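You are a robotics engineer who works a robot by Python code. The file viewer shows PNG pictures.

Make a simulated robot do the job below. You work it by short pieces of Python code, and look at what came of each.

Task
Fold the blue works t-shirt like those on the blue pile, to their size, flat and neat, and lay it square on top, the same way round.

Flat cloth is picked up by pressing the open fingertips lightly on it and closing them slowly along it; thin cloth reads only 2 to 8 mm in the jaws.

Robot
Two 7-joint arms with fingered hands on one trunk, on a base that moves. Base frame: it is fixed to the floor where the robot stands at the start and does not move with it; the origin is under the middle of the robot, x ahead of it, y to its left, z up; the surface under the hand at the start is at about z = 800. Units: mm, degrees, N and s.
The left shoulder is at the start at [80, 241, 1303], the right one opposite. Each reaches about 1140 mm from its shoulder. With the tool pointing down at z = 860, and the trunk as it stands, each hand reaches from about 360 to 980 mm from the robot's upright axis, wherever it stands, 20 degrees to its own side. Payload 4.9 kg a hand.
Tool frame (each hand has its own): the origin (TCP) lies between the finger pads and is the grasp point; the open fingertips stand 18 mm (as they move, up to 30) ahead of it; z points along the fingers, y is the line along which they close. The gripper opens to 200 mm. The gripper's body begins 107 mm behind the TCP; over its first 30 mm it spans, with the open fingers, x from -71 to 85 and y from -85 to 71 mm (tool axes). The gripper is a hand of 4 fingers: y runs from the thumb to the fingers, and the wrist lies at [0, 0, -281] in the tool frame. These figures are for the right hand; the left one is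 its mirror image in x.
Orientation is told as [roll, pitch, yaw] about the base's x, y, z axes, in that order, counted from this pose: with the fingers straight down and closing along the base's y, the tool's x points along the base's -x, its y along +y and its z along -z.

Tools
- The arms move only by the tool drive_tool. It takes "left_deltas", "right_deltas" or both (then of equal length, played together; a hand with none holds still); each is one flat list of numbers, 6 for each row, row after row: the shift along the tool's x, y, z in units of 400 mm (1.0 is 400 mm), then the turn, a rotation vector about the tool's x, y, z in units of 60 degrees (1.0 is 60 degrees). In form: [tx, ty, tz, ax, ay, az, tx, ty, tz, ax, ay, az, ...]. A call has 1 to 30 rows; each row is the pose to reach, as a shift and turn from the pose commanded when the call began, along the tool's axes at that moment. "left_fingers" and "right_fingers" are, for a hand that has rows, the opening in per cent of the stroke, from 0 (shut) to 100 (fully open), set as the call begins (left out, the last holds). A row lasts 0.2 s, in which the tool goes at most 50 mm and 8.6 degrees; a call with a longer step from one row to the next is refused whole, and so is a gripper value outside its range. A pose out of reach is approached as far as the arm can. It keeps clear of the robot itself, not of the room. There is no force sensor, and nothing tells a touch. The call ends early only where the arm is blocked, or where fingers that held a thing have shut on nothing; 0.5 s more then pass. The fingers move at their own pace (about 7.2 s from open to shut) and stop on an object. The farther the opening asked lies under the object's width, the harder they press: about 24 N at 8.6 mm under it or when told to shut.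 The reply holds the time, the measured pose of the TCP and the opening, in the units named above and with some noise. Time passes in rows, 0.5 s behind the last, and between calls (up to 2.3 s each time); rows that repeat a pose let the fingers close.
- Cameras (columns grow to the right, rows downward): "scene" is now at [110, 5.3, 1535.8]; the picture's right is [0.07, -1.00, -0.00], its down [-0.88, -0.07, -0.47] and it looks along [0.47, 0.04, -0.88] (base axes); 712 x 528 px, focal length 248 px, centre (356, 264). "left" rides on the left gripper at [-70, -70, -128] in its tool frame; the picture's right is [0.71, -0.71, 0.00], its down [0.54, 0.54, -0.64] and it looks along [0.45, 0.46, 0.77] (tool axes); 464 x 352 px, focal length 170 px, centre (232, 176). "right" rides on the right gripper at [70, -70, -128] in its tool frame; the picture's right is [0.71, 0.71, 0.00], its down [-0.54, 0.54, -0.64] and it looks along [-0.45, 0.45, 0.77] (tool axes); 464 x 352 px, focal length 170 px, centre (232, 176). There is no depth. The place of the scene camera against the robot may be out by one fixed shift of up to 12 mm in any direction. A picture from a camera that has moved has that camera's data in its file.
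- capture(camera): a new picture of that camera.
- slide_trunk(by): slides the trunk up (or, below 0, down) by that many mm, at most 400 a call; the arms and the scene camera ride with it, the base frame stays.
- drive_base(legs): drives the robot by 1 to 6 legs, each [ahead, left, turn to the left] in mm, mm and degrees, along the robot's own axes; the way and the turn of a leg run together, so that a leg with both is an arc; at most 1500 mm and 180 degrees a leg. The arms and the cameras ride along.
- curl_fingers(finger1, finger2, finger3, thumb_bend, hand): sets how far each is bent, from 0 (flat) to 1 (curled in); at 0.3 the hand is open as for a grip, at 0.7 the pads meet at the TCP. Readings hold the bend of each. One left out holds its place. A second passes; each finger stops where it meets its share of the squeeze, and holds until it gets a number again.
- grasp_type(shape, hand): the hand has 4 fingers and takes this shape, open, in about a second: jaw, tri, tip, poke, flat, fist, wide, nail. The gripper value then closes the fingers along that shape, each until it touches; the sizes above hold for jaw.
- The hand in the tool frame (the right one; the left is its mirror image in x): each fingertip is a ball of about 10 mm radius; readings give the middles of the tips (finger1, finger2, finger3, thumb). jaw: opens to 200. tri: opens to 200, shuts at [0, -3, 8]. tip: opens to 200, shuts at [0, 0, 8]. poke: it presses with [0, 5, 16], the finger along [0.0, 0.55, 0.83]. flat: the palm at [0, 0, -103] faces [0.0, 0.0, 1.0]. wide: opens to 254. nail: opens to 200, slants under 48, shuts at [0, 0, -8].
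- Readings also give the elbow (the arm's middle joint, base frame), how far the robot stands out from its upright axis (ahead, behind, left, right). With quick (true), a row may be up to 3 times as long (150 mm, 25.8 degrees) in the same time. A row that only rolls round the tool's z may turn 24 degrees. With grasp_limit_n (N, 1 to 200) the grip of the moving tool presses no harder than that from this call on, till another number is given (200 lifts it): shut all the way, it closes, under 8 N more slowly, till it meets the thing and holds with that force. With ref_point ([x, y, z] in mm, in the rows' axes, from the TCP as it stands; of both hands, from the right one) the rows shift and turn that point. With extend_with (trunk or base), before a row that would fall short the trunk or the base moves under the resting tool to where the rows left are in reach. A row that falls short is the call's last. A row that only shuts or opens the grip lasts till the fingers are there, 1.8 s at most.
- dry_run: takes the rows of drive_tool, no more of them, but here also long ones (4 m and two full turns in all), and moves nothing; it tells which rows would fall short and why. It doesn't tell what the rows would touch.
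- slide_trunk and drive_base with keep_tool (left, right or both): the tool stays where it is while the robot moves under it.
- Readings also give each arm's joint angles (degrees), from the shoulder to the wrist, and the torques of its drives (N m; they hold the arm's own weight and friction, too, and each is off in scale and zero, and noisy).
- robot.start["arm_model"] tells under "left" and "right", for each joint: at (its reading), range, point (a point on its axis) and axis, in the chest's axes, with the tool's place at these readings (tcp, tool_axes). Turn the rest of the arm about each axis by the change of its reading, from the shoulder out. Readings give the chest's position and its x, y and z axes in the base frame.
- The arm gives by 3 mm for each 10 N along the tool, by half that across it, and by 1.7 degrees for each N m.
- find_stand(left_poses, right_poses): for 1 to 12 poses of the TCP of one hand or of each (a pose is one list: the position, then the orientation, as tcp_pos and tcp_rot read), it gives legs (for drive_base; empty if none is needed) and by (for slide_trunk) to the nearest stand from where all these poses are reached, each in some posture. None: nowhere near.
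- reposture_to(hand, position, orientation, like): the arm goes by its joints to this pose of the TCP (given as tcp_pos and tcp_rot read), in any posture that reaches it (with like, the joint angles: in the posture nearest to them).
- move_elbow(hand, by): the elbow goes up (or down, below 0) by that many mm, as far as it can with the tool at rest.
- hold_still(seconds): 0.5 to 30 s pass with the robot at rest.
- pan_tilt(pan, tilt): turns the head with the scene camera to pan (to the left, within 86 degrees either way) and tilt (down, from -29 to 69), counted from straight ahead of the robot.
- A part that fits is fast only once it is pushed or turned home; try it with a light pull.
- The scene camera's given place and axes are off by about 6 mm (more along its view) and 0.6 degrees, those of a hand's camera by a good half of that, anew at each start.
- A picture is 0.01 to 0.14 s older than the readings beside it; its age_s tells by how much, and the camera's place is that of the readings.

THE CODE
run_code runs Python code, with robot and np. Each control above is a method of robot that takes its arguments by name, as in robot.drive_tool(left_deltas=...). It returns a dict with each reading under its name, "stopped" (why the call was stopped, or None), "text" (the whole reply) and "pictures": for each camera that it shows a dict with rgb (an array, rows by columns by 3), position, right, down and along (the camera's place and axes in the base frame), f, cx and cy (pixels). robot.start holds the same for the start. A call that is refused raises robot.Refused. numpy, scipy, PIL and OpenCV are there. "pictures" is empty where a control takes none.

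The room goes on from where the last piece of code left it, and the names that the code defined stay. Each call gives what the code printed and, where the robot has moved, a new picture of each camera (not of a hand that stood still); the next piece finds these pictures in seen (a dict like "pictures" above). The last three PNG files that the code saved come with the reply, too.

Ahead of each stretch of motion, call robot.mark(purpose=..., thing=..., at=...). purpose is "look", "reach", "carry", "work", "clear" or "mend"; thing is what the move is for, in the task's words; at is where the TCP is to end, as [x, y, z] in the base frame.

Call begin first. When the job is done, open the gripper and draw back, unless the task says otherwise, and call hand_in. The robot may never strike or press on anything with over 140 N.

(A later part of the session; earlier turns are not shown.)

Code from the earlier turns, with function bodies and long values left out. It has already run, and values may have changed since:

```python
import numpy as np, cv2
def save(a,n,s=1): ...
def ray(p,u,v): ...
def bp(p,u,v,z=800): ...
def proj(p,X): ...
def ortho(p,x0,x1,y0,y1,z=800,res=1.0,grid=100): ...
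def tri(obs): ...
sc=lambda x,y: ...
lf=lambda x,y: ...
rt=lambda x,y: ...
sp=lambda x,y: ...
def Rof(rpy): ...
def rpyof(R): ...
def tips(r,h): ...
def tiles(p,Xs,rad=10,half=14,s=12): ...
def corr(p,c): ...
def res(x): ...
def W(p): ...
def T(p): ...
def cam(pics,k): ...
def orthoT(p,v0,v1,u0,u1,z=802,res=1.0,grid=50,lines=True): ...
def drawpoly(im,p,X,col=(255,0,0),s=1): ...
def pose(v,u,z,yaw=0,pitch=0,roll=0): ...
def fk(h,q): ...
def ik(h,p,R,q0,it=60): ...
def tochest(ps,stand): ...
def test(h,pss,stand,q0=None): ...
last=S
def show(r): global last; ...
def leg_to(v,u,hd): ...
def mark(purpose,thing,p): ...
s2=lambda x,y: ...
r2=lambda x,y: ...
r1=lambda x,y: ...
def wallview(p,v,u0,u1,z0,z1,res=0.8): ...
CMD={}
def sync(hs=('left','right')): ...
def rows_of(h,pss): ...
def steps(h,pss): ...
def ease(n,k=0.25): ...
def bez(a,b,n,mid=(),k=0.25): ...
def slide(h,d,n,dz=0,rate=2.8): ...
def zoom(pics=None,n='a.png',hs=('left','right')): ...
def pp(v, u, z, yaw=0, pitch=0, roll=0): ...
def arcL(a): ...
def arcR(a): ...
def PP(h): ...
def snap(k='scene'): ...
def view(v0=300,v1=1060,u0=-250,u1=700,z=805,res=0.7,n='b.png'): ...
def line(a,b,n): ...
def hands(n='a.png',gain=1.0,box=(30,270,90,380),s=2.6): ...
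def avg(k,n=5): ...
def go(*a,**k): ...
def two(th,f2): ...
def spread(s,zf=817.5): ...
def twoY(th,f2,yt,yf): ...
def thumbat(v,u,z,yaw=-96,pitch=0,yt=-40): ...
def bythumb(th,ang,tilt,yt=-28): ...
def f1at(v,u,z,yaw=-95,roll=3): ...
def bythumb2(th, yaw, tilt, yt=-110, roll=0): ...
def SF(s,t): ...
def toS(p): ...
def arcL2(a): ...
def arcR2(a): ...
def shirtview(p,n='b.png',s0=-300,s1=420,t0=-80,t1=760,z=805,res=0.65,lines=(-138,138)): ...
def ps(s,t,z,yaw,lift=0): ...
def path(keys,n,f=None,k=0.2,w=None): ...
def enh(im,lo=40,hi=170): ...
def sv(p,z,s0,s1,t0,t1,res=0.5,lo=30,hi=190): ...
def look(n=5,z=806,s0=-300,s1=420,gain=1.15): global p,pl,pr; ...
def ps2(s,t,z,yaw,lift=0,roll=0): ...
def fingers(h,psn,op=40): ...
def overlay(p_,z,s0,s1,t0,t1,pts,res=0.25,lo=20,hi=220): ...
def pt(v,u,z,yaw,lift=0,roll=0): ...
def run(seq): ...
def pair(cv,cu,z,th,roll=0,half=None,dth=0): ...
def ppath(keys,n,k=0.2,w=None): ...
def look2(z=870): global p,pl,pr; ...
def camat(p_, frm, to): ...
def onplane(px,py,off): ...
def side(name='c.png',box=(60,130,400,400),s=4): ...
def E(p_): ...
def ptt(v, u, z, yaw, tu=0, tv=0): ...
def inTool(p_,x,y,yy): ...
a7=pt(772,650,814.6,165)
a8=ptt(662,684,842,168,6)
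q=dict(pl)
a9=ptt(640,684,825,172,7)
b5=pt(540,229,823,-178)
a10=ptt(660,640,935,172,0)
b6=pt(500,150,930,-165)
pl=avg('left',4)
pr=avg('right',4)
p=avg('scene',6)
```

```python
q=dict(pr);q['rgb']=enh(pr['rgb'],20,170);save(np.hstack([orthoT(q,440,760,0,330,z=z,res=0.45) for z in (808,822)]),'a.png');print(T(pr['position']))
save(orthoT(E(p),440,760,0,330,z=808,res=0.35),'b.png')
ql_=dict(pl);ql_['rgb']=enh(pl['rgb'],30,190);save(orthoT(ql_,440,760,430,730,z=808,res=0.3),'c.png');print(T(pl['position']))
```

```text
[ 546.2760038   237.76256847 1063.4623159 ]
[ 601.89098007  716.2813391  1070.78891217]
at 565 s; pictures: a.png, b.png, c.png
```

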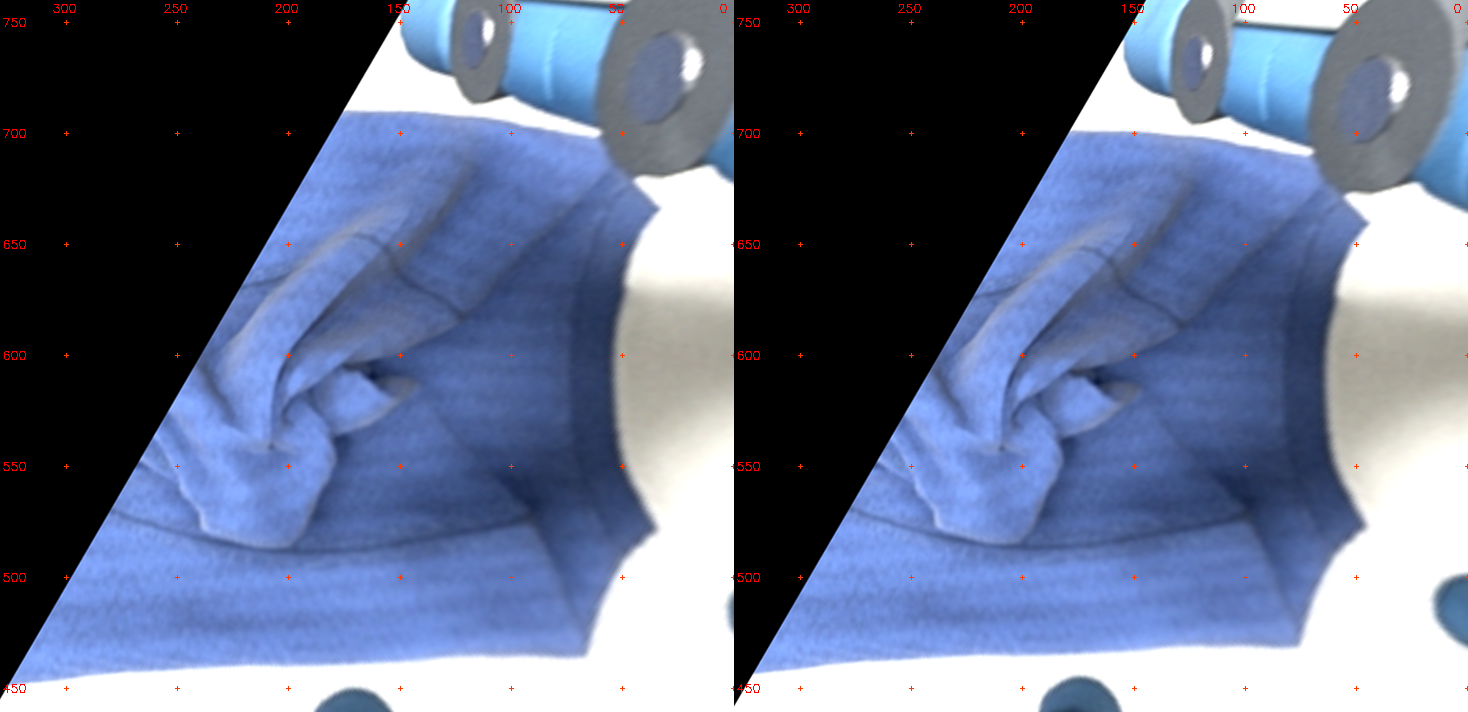

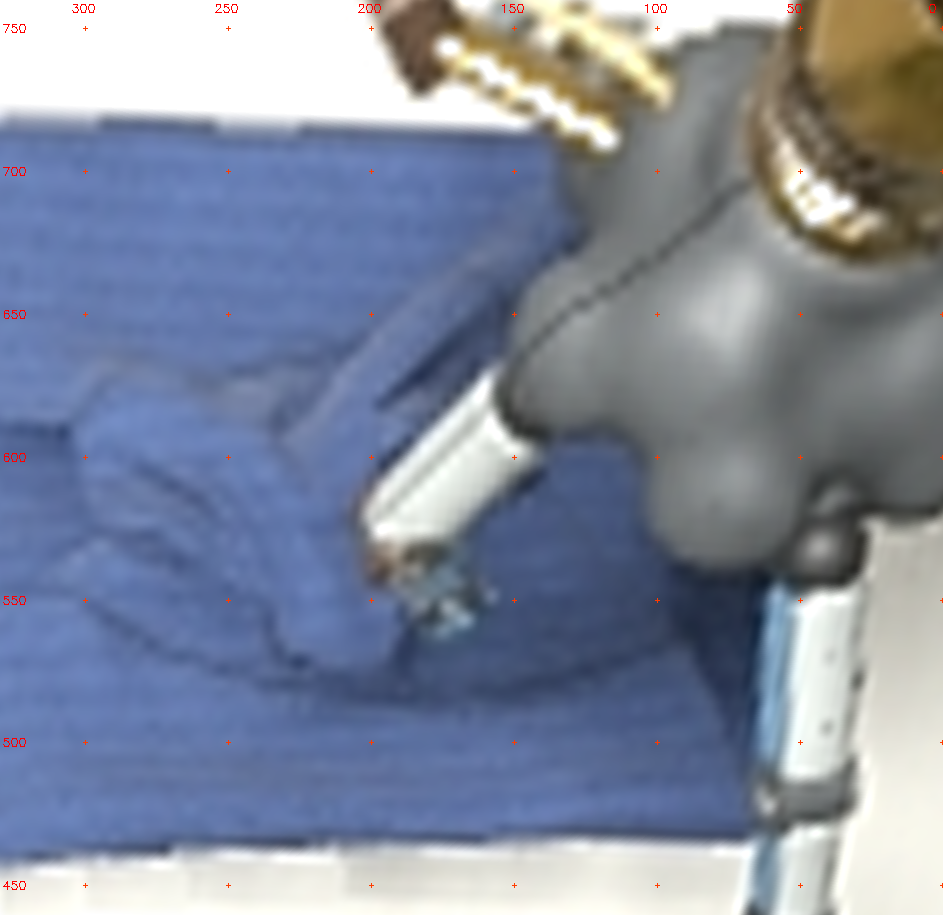

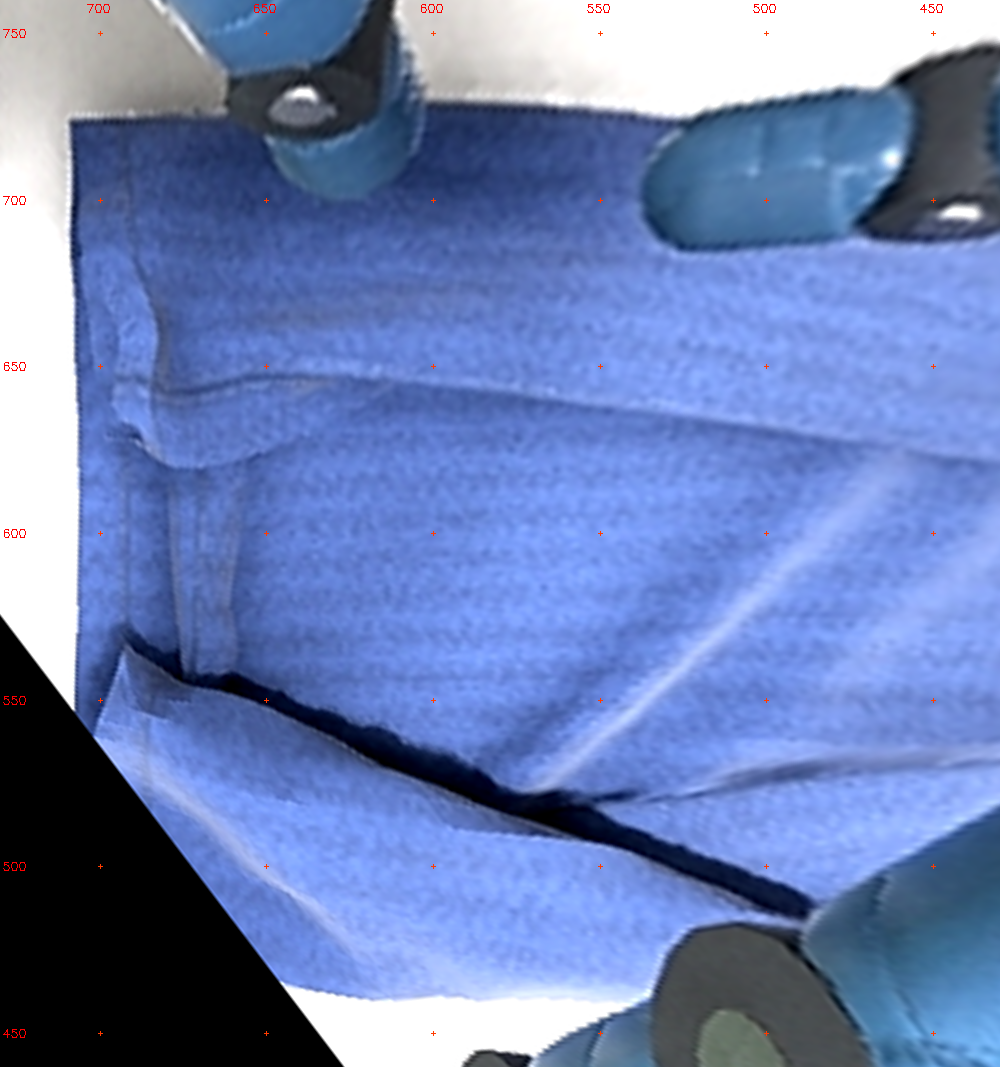

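```python
show(last)
p=avg('scene',8);pl=avg('left',4);pr=avg('right',4)
save(orthoT(E(p),380,820,-250,780,z=808,res=0.7),'a.png')
save(np.hstack([enh(pl['rgb'],5,220),enh(pr['rgb'],5,220)]),'b.png',2)
save(p['rgb'],'c.png',2)
```

```text
t 564.7 stopped None base [ 22. 370.] -6.2 chest z 1418.0
  left [660.5 639.5 942.8] [-2.000e-01  1.000e-01  1.721e+02] w 37.1 q [58, 94, -119, 110, 83, -62, -39]
  right [499.7 148.7 937.1] [   0.3    0.2 -165. ] w 82.7 q [50, 82, -114, 126, 68, -76, 150]
at 565 s; pictures: a.png, b.png, c.png
```

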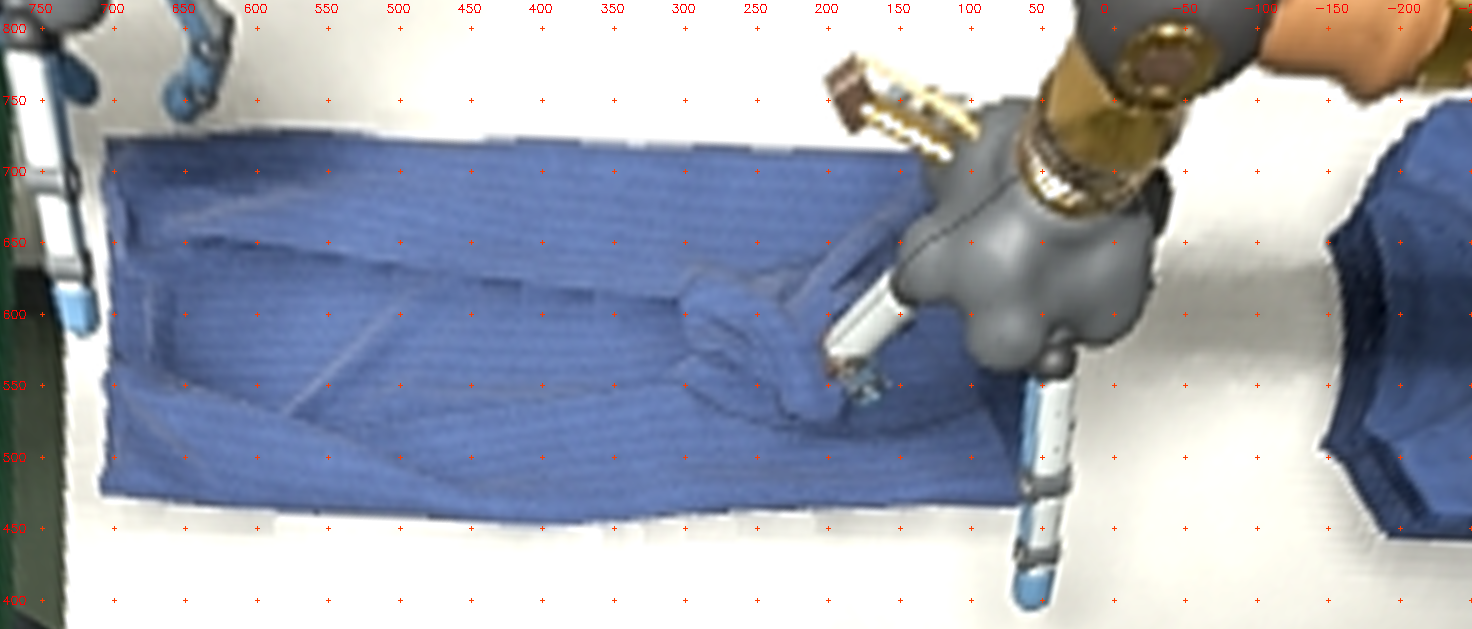

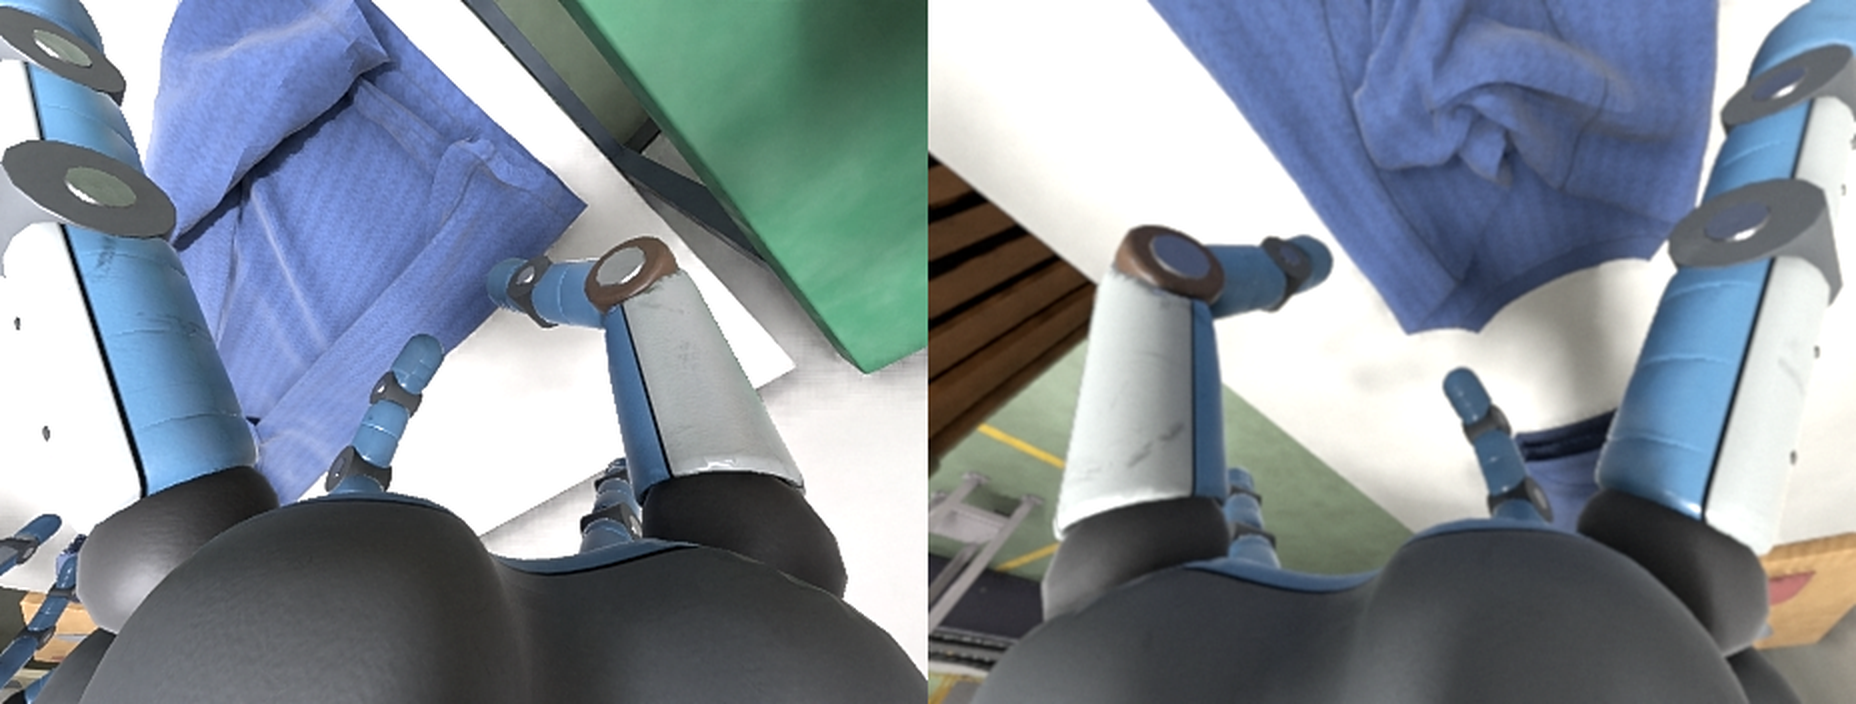

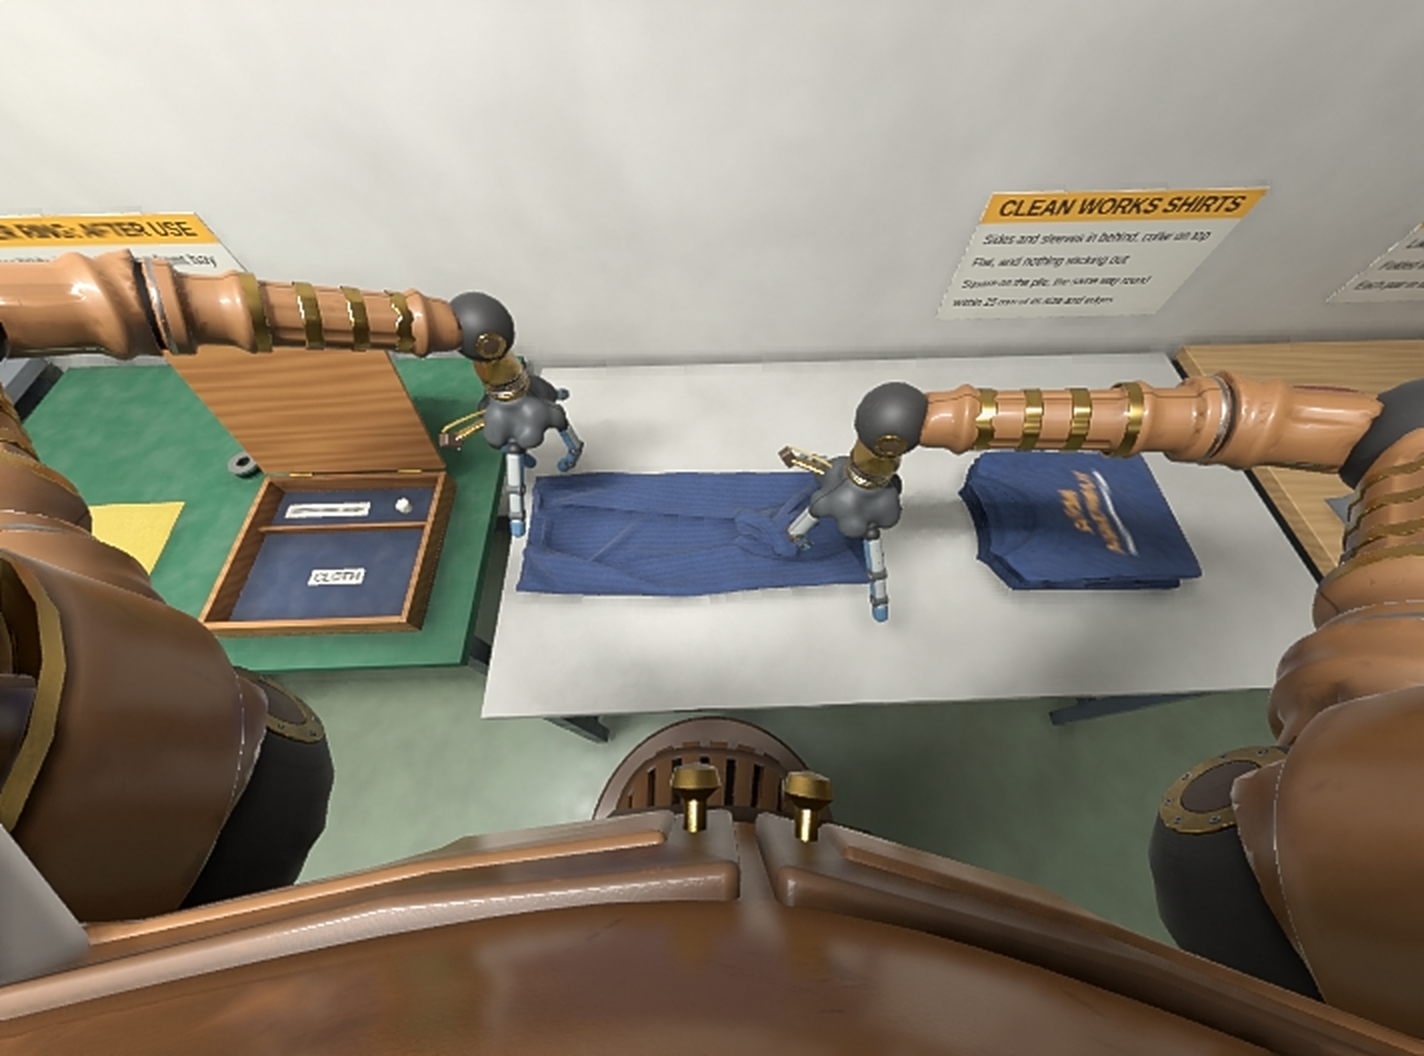

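```python
pr=avg('right',10)
save(enh(pr['rgb'][0:190,150:420],40,220),'a.png',5.5)
q=dict(pr);q['rgb']=enh(pr['rgb'],40,220)
save(orthoT(q,430,760,0,340,z=815,res=0.33),'b.png')
print(T(pr['position']).round())
ob=[(pr,150+ (1503-928)/2-150,178/2)]
print(T(bp(pr,(1503-928)/2,178/2,820)).round())
```

```text
[ 546.  238. 1063.]
[583. 154. 820.]
at 565 s; pictures: a.png, b.png
```

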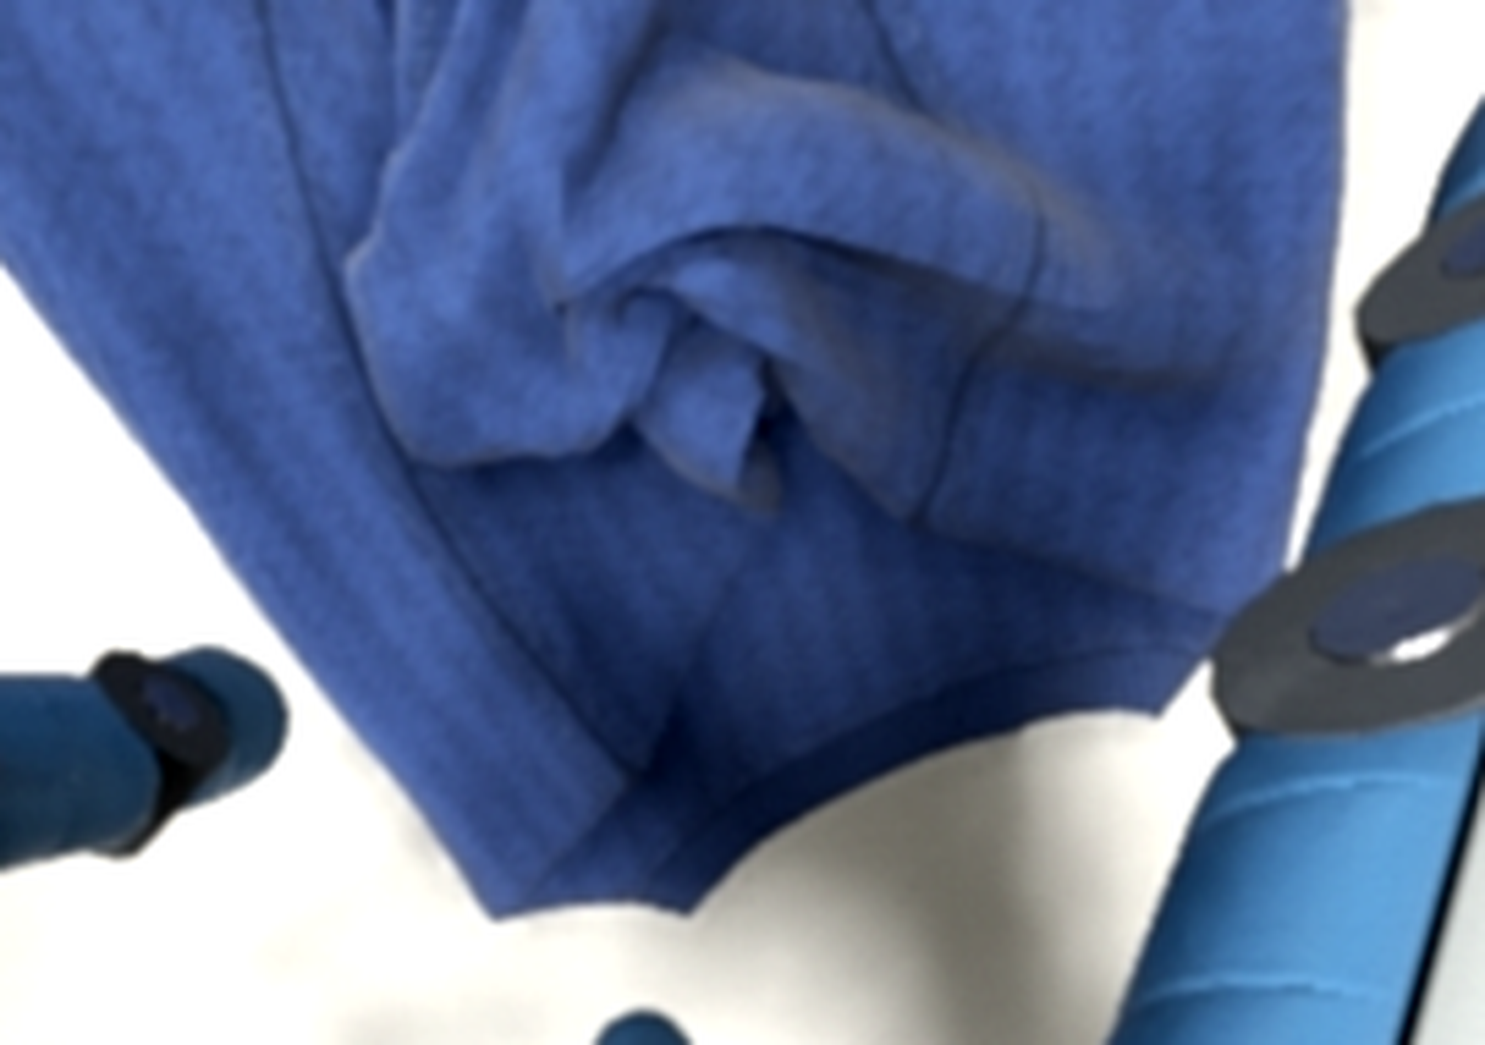

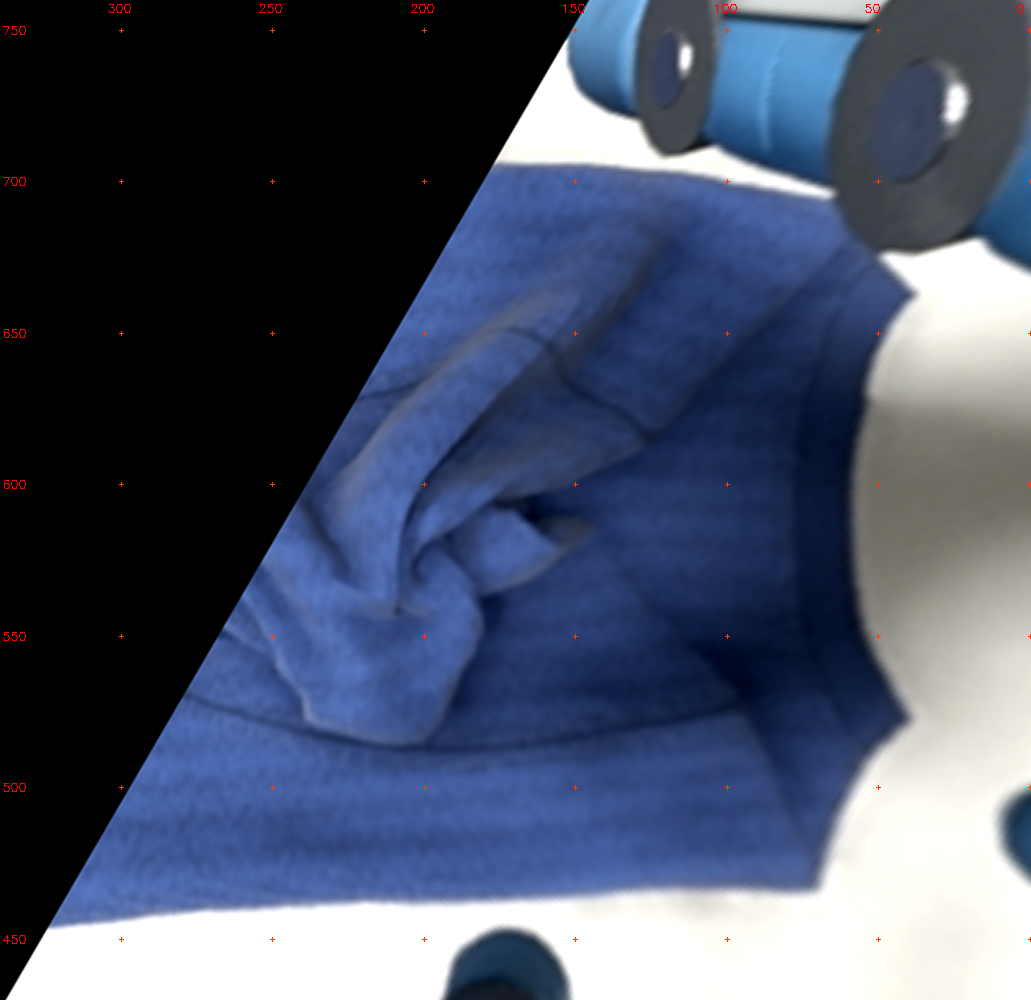

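```python
prA=pr
mark('mend','far sleeve of the blue t-shirt',[610,150,885])
Rr=bez(CMD['right'],pt(610,150,885,-67),16,[[560,150,935]])
print(steps('right',Rr))
r=go(Rr=Rr,rf=36)
pr=avg('right',10);prB=pr;p=avg('scene',6)
save(enh(pr['rgb'],20,220),'a.png',3)
q=dict(pr);q['rgb']=enh(pr['rgb'],40,220)
save(orthoT(q,430,760,0,340,z=815,res=0.33),'b.png')
save(orthoT(E(p),380,820,-50,450,z=812,res=0.5),'c.png')
```

```text
(np.float64(9.5), np.float64(7.7))
t 568.3 stopped None base [ 22. 370.] -6.2 chest z 1416.5
  left [659.8 640.3 942.6] [-2.000e-01  1.000e-01  1.722e+02] w 37.1 q [58, 94, -119, 110, 83, -62, -39]
  right [610.1 148.7 892.4] [ -0.2  -0.2 -67.2] w 35.5 q [38, 88, -120, 106, 78, -62, 43]
   left err [-0.2  0.3 -0.4] tips [-0.5, 28.1, 8.3] [-0.1, -28.2, 8.5] tau [-0.94, 29.66, 15.68, 3.86, 0.02, -0.32, -0.45]
   right err [ 0.1 -1.3 -0.6] tips [-0.2, 27.9, 7.9] [-0.4, -27.6, 7.3] tau [1.26, 27.77, 14.34, 0.42, -0.07, 0.26, -0.1]
at 568 s; pictures: scene, right, a.png, b.png, c.png
```

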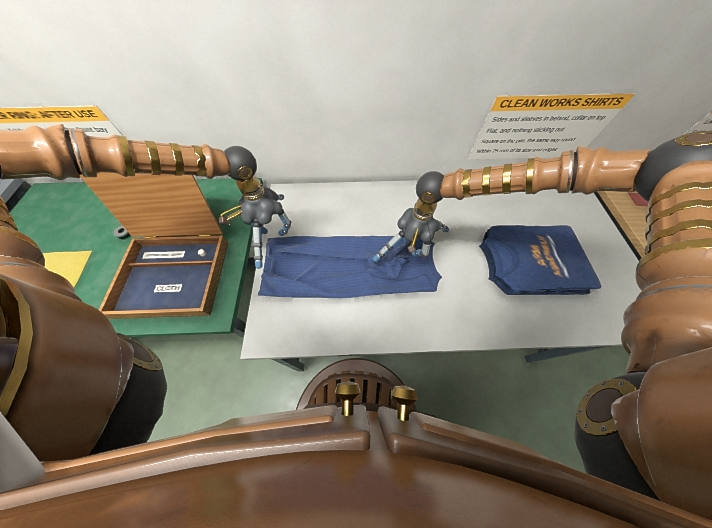

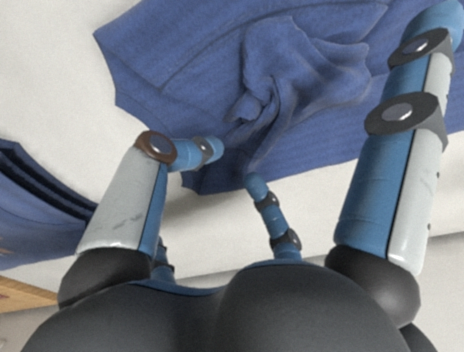

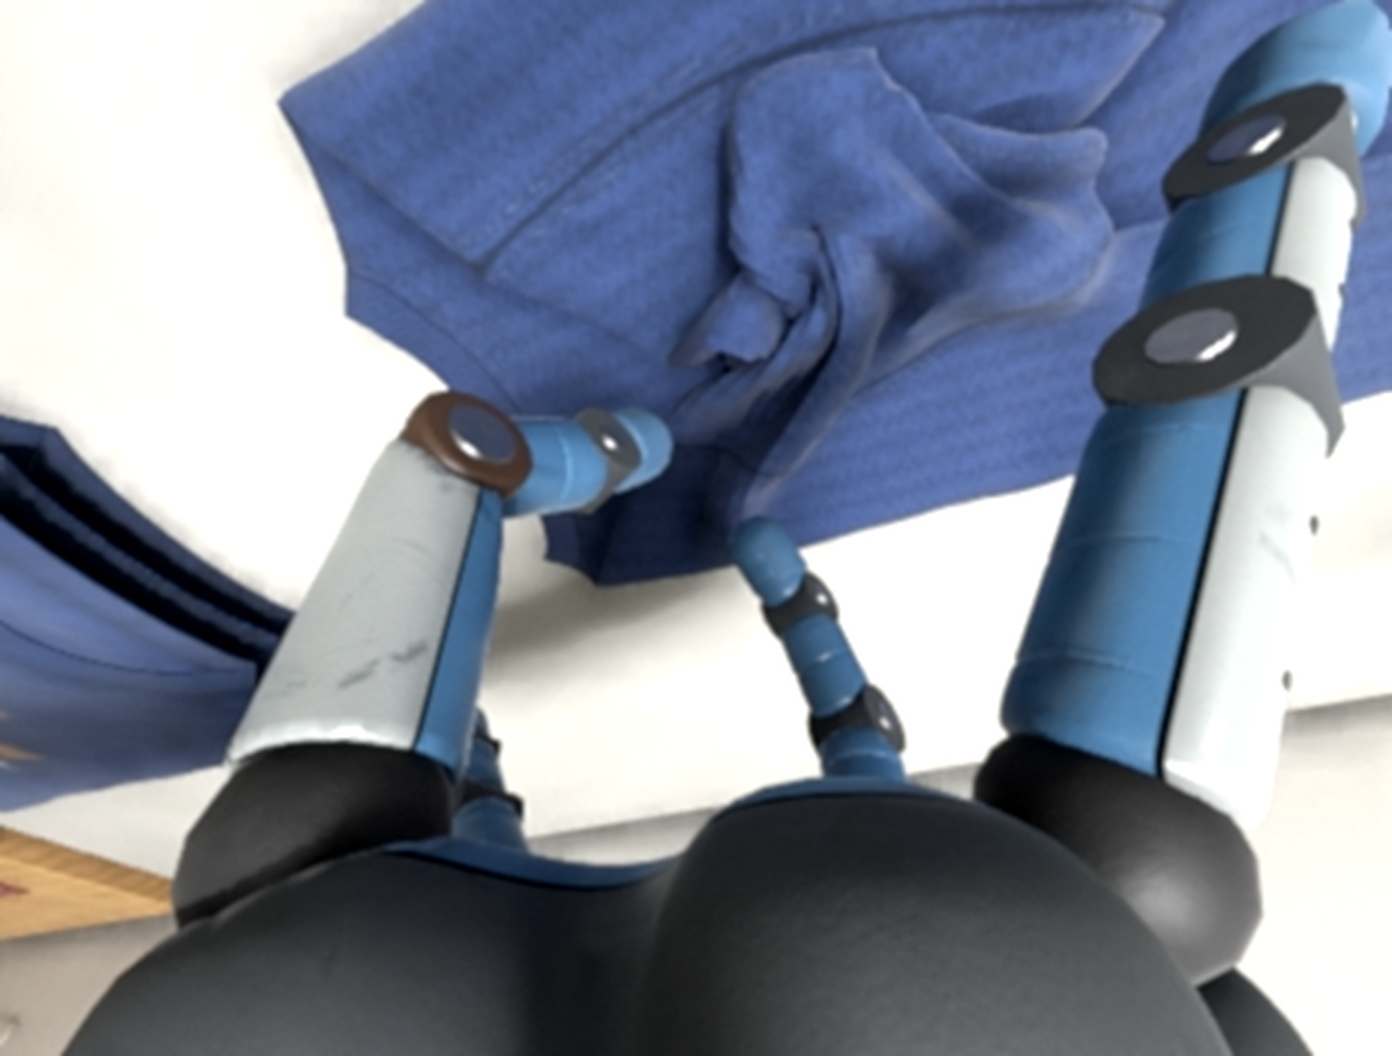

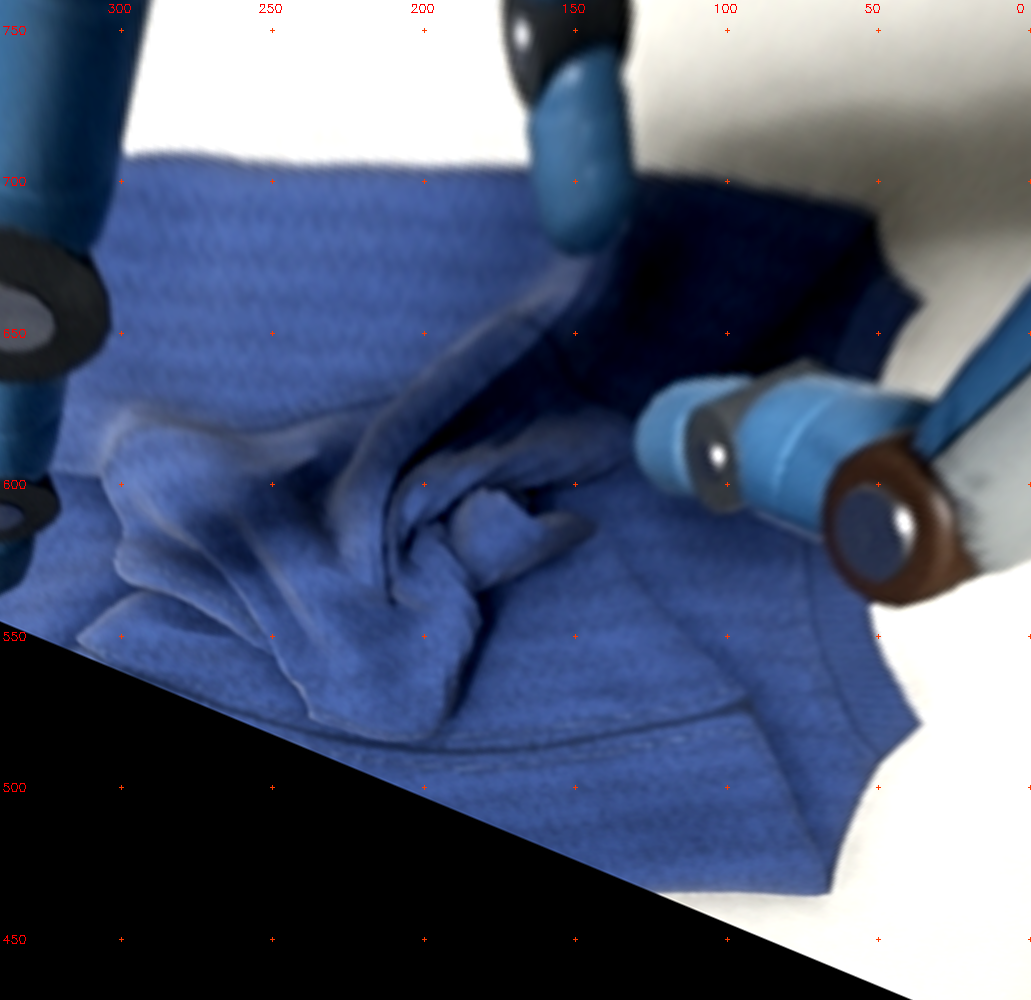

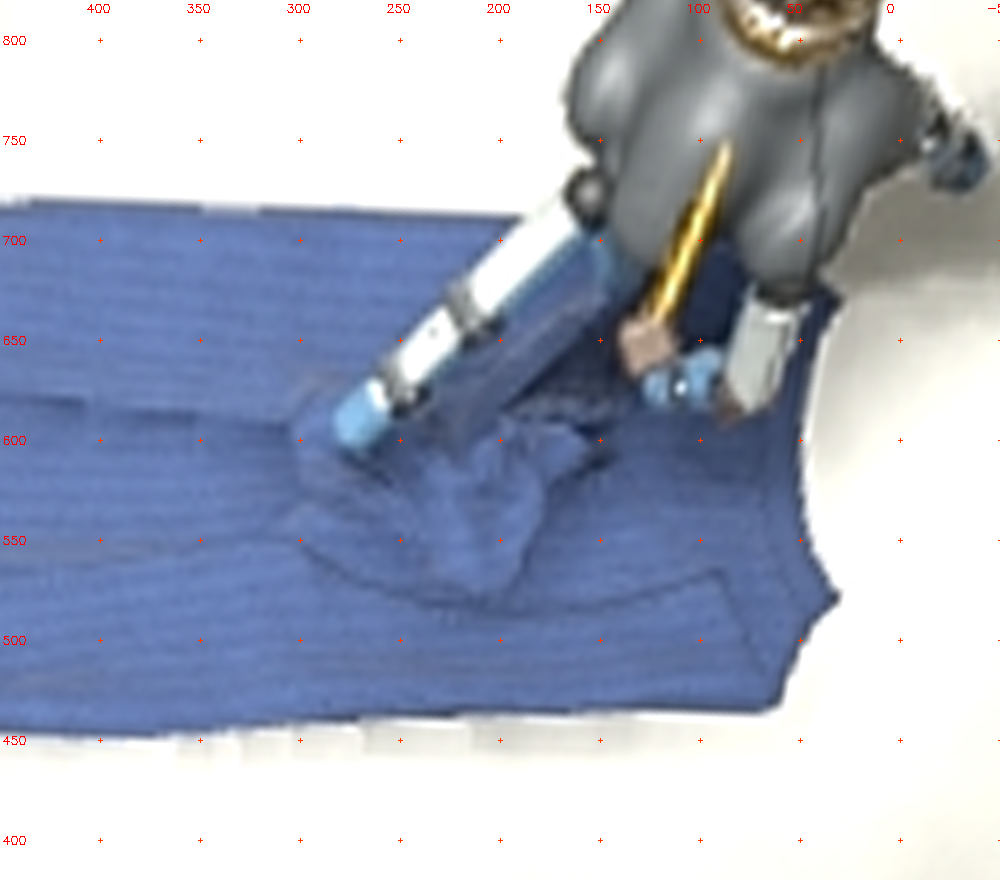

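```python
def triO(obs,z=815):
    o=[]
    for p_,v,u in obs:
        x,y=proj(p_,W([v,u,z]));o.append((p_,x,y))
    X,e=tri(o);return T(X).round(1),e
for n,a,b in [('cuffcorner',(578,157),(582,163)),('tip',(586,145),(586,144)),('knot',(560,209),(561,210)),('lobe',(522,240),(523,238)),('seamridge',(651,168),(656,166)),('nearsh',(528,97),(528,94)),('collar',(523,39),(521,35)),('collar2',(663,37),(661,35)),('nearcorner',(466,69),(465,66))]:
    print(n,*triO([(prA,*a),(prB,*b)]))
def sweep(ps,v0,v1,u0,u1,zs,res=1.0,win=6,hp=5):
    from scipy.ndimage import gaussian_filter as gf
    C=[]
    for z in zs:
        ims=[orthoT(p_,v0,v1,u0,u1,z=z,res=res,grid=0).astype(float).mean(2) for p_ in ps]
        ims=[np.log(i+10) for i in ims];ims=[i-gf(i,hp) for i in ims]
        c=0;n=0
        for i in range(len(ims)):
            for j in range(i):
                c=c+gf(ims[i]*ims[j],win)/np.sqrt(gf(ims[i]**2,win)*gf(ims[j]**2,win)+1e-12);n+=1
        C.append(c/n)
    C=np.array(C);return np.array(zs)[C.argmax(0)],C.max(0)
Z,Cc=sweep([prA,prB],480,720,60,270,np.arange(796,850,1.0))
np.set_printoptions(linewidth=220)
print('    ',np.arange(260,60,-10))
for v in range(710,480,-10):
    print(v,' '.join('%3d'%(Z[720-v,270-u]-800) if Cc[720-v,270-u]>0.55 else '  .' for u in range(260,60,-10)))
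```

```text
cuffcorner [574.5 165.3 839.4] [array([-0.4, -0.1]), array([-0.2,  0.5])]
tip [586.7 143.7 812.3] [array([0.2, 0.1]), array([ 0.1, -0.3])]
knot [559.8 209.5 819.8] [array([0.1, 0. ]), array([ 0. , -0.1])]
lobe [522.4 239.6 810.5] [array([ 0.8, -0. ]), array([ 0.4, -1.4])]
seamridge [649.3 168.3 822.3] [array([1.6, 0.9]), array([ 0.8, -1.3])]
nearsh [527.9  90.6 805.4] [array([0.6, 0.3]), array([ 0.3, -0.9])]
collar [521.2  19.1 791.8] [array([0.4, 0.4]), array([ 0.5, -0.7])]
collar2 [668.3  27.7 804.3] [array([0.2, 0.2]), array([ 0.2, -0.2])]
nearcorner [458.7  52.4 791.2] [array([0.3, 0.1]), array([-0.1, -0.7])]
     [260 250 240 230 220 210 200 190 180 170 160 150 140 130 120 110 100  90  80  70]
710   .   .   .   .   .   .   .   .   .   .   .   .   .   .   .   .  12  15   .   .
700   .   .   .   .   .   .   .   .   .   .   .   .   .  13  11  12  13  15  17   .
690   .   .   .   .   .   .   .   .   .   .   .   .   .   .  13  11  12  13  16   .
680   .   .   .   .   .   .   .   .   .   .   .   .   .   .  12   8  16  17  13   .
670   .   .   .   .   .   .   .   .   .   .   .   .   .  15   6   6   .   .  -1   3
660   .   .   .   .   .   .   .   .   .   .  23  21   .  -1   .   .   .   7   .   .
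650   .   .   .   .   .   .   .   .   .  27  26  23   .   .   .   .   .   .   .   .
640   .   .   .   .   .   .   .   .  27  26  25   .   .   .   .   .   .   .   .   .
630   .   .   .   .   .   .   .  30  29  28  26  21   .   .   .   .   .   .   .   .
620   .   .   .   .   .   .   .  32  31  29   .  25   .   .   .   .   .   .   .   .
610   .   .   .   .   .   .  36  34  32   .  25  21   .   .   .   .   .   .   .   .
600   .   .   .   .   .  40  39  37  39  41  26   .  14   .   .   .   .   .   .   .
590   .   .   .   .   .  41  41  40  42  42  28   .   .   2  -4   .   .   .   .   .
580   .   .   .   .  38  40  40  40  42  42   .   .   .   4   2   1   .   .   .   .
570   .   .   .  30  35  35  35  20  25  31   .   .   .   2   2   4  -1  -3  -4  -4
560   .   .   .  34  36  33  31  21  22  26   .   .   3   2   2   4   2  -2  -2  -4
550   .   .  17  26  28  26  24  22  21  22   .   3   4   4   6   6   6  -2  -2   .
540   .   9  12  22  27  24  20  20  21  22   .   5   5   6   7  12  10   5   0   .
530   .   .   .   .  23  21  18  17  19   .   2   7   9   7   6   8   9   7   4  -2
520   .   .   .   .   .   .  17  16  12   5   4   5   5   5   6   8   9   7   2  -4
510   .   .   .   .   .   .   .   .   5   5   5   5   5   6   6  10  10   6   0  -3
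500   .   .   .   .   .   .   .   .   .   .   .   3   4   4   2  11  10   5   0  -3
490   .   .   .   .   .   .   .   .   .   .   .   .   4   5   3   5   6   5   0  -4
at 568 s; pictures: none, as the robot has not moved
```

```python
for k,v_ in list(globals().items()):
    if isinstance(v_,dict) and 'rgb' in v_: print(k,np.shape(v_['rgb']),T(v_['position']).round())
    elif isinstance(v_,dict) and 'pictures' in v_: print('R',k,v_.get('clock'),list(v_['pictures']))
import os;print(os.getcwd(),os.listdir('.'))
save(enh(prB['rgb'][5:165,200:390],50,170),'a.png',7)
q=dict(p);q['rgb']=enh(p['rgb'],30,150)
save(q['rgb'][235:295,365:445],'b.png',14)
pl=avg('left',6)
save(enh(pl['rgb'][110:270,60:220],40,170),'c.png',6)
```

```text
R S 0.0 ['scene', 'right', 'left']
p (528, 712, 3) [ 137.  363. 1652.]
R r 568.3 []
pl (352, 464, 3) [ 602.  716. 1071.]
R last 568.3 []
s1 (352, 464, 3) [690. 693. 958.]
p8 (352, 464, 3) [624. 324. 980.]
s8 (528, 712, 3) [ -62.  175. 1654.]
p9 (352, 464, 3) [ 587.  367. 1004.]
p10 (352, 464, 3) [553. 356. 985.]
p11 (352, 464, 3) [553. 356. 953.]
p12 (352, 464, 3) [554. 362. 982.]
p13 (352, 464, 3) [620. 345. 955.]
p14 (352, 464, 3) [568. 350. 986.]
p15 (352, 464, 3) [556. 350. 947.]
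p16 (352, 464, 3) [563. 348. 949.]
p17 (352, 464, 3) [734. 337. 998.]
p18 (352, 464, 3) [ 685.  352. 1086.]
p19 (352, 464, 3) [ 701.  353. 1106.]
p20 (352, 464, 3) [ 713.  355. 1122.]
p21 (352, 464, 3) [751. 372. 961.]
q3 (352, 464, 3) [ 514. -120.  996.]
p22 (352, 464, 3) [338. 357. 959.]
q4 (352, 464, 3) [432. -95. 952.]
q5 (352, 464, 3) [568. -62. 989.]
q6 (352, 464, 3) [566. -68. 949.]
q7 (352, 464, 3) [ 452. -128. 1001.]
q8 (352, 464, 3) [ 314. -119.  989.]
pr (352, 464, 3) [ 516.  185. 1019.]
P_pile1 (528, 712, 3) [ 140.  220. 1650.]
q (352, 464, 3) [ 516.  185. 1019.]
PL_a (352, 464, 3) [ 379.  381. 1062.]
PL_b (352, 464, 3) [ 415.  427. 1051.]
PL_c (352, 464, 3) [ 294.    3. 1041.]
PL_d (352, 464, 3) [289. -88. 994.]
PL_e (352, 464, 3) [322. -92. 951.]
pl0 (352, 464, 3) [ 307.  218. 1067.]
pr0 (352, 464, 3) [ 584.  205. 1071.]
P_h (528, 712, 3) [ 115. -352. 1651.]
pf_ (528, 712, 3) [  93.   26. 1651.]
PS1 (528, 712, 3) [ 103.  260. 1653.]
PL1 (352, 464, 3) [ 591.  775. 1119.]
PR1 (352, 464, 3) [ 424.  160. 1119.]
pr2 (352, 464, 3) [510. 258. 960.]
ql_ (352, 464, 3) [ 602.  716. 1071.]
prA (352, 464, 3) [ 546.  238. 1063.]
prB (352, 464, 3) [ 516.  185. 1019.]
/workdir/runs/start0 ['now.json', '.link', '.new', 'a.png', '.mark', 'c.png', '.shown', 'd.png', 'printed.txt', 'pics', 'b.png']
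at 568 s; pictures: a.png, b.png, c.png
```

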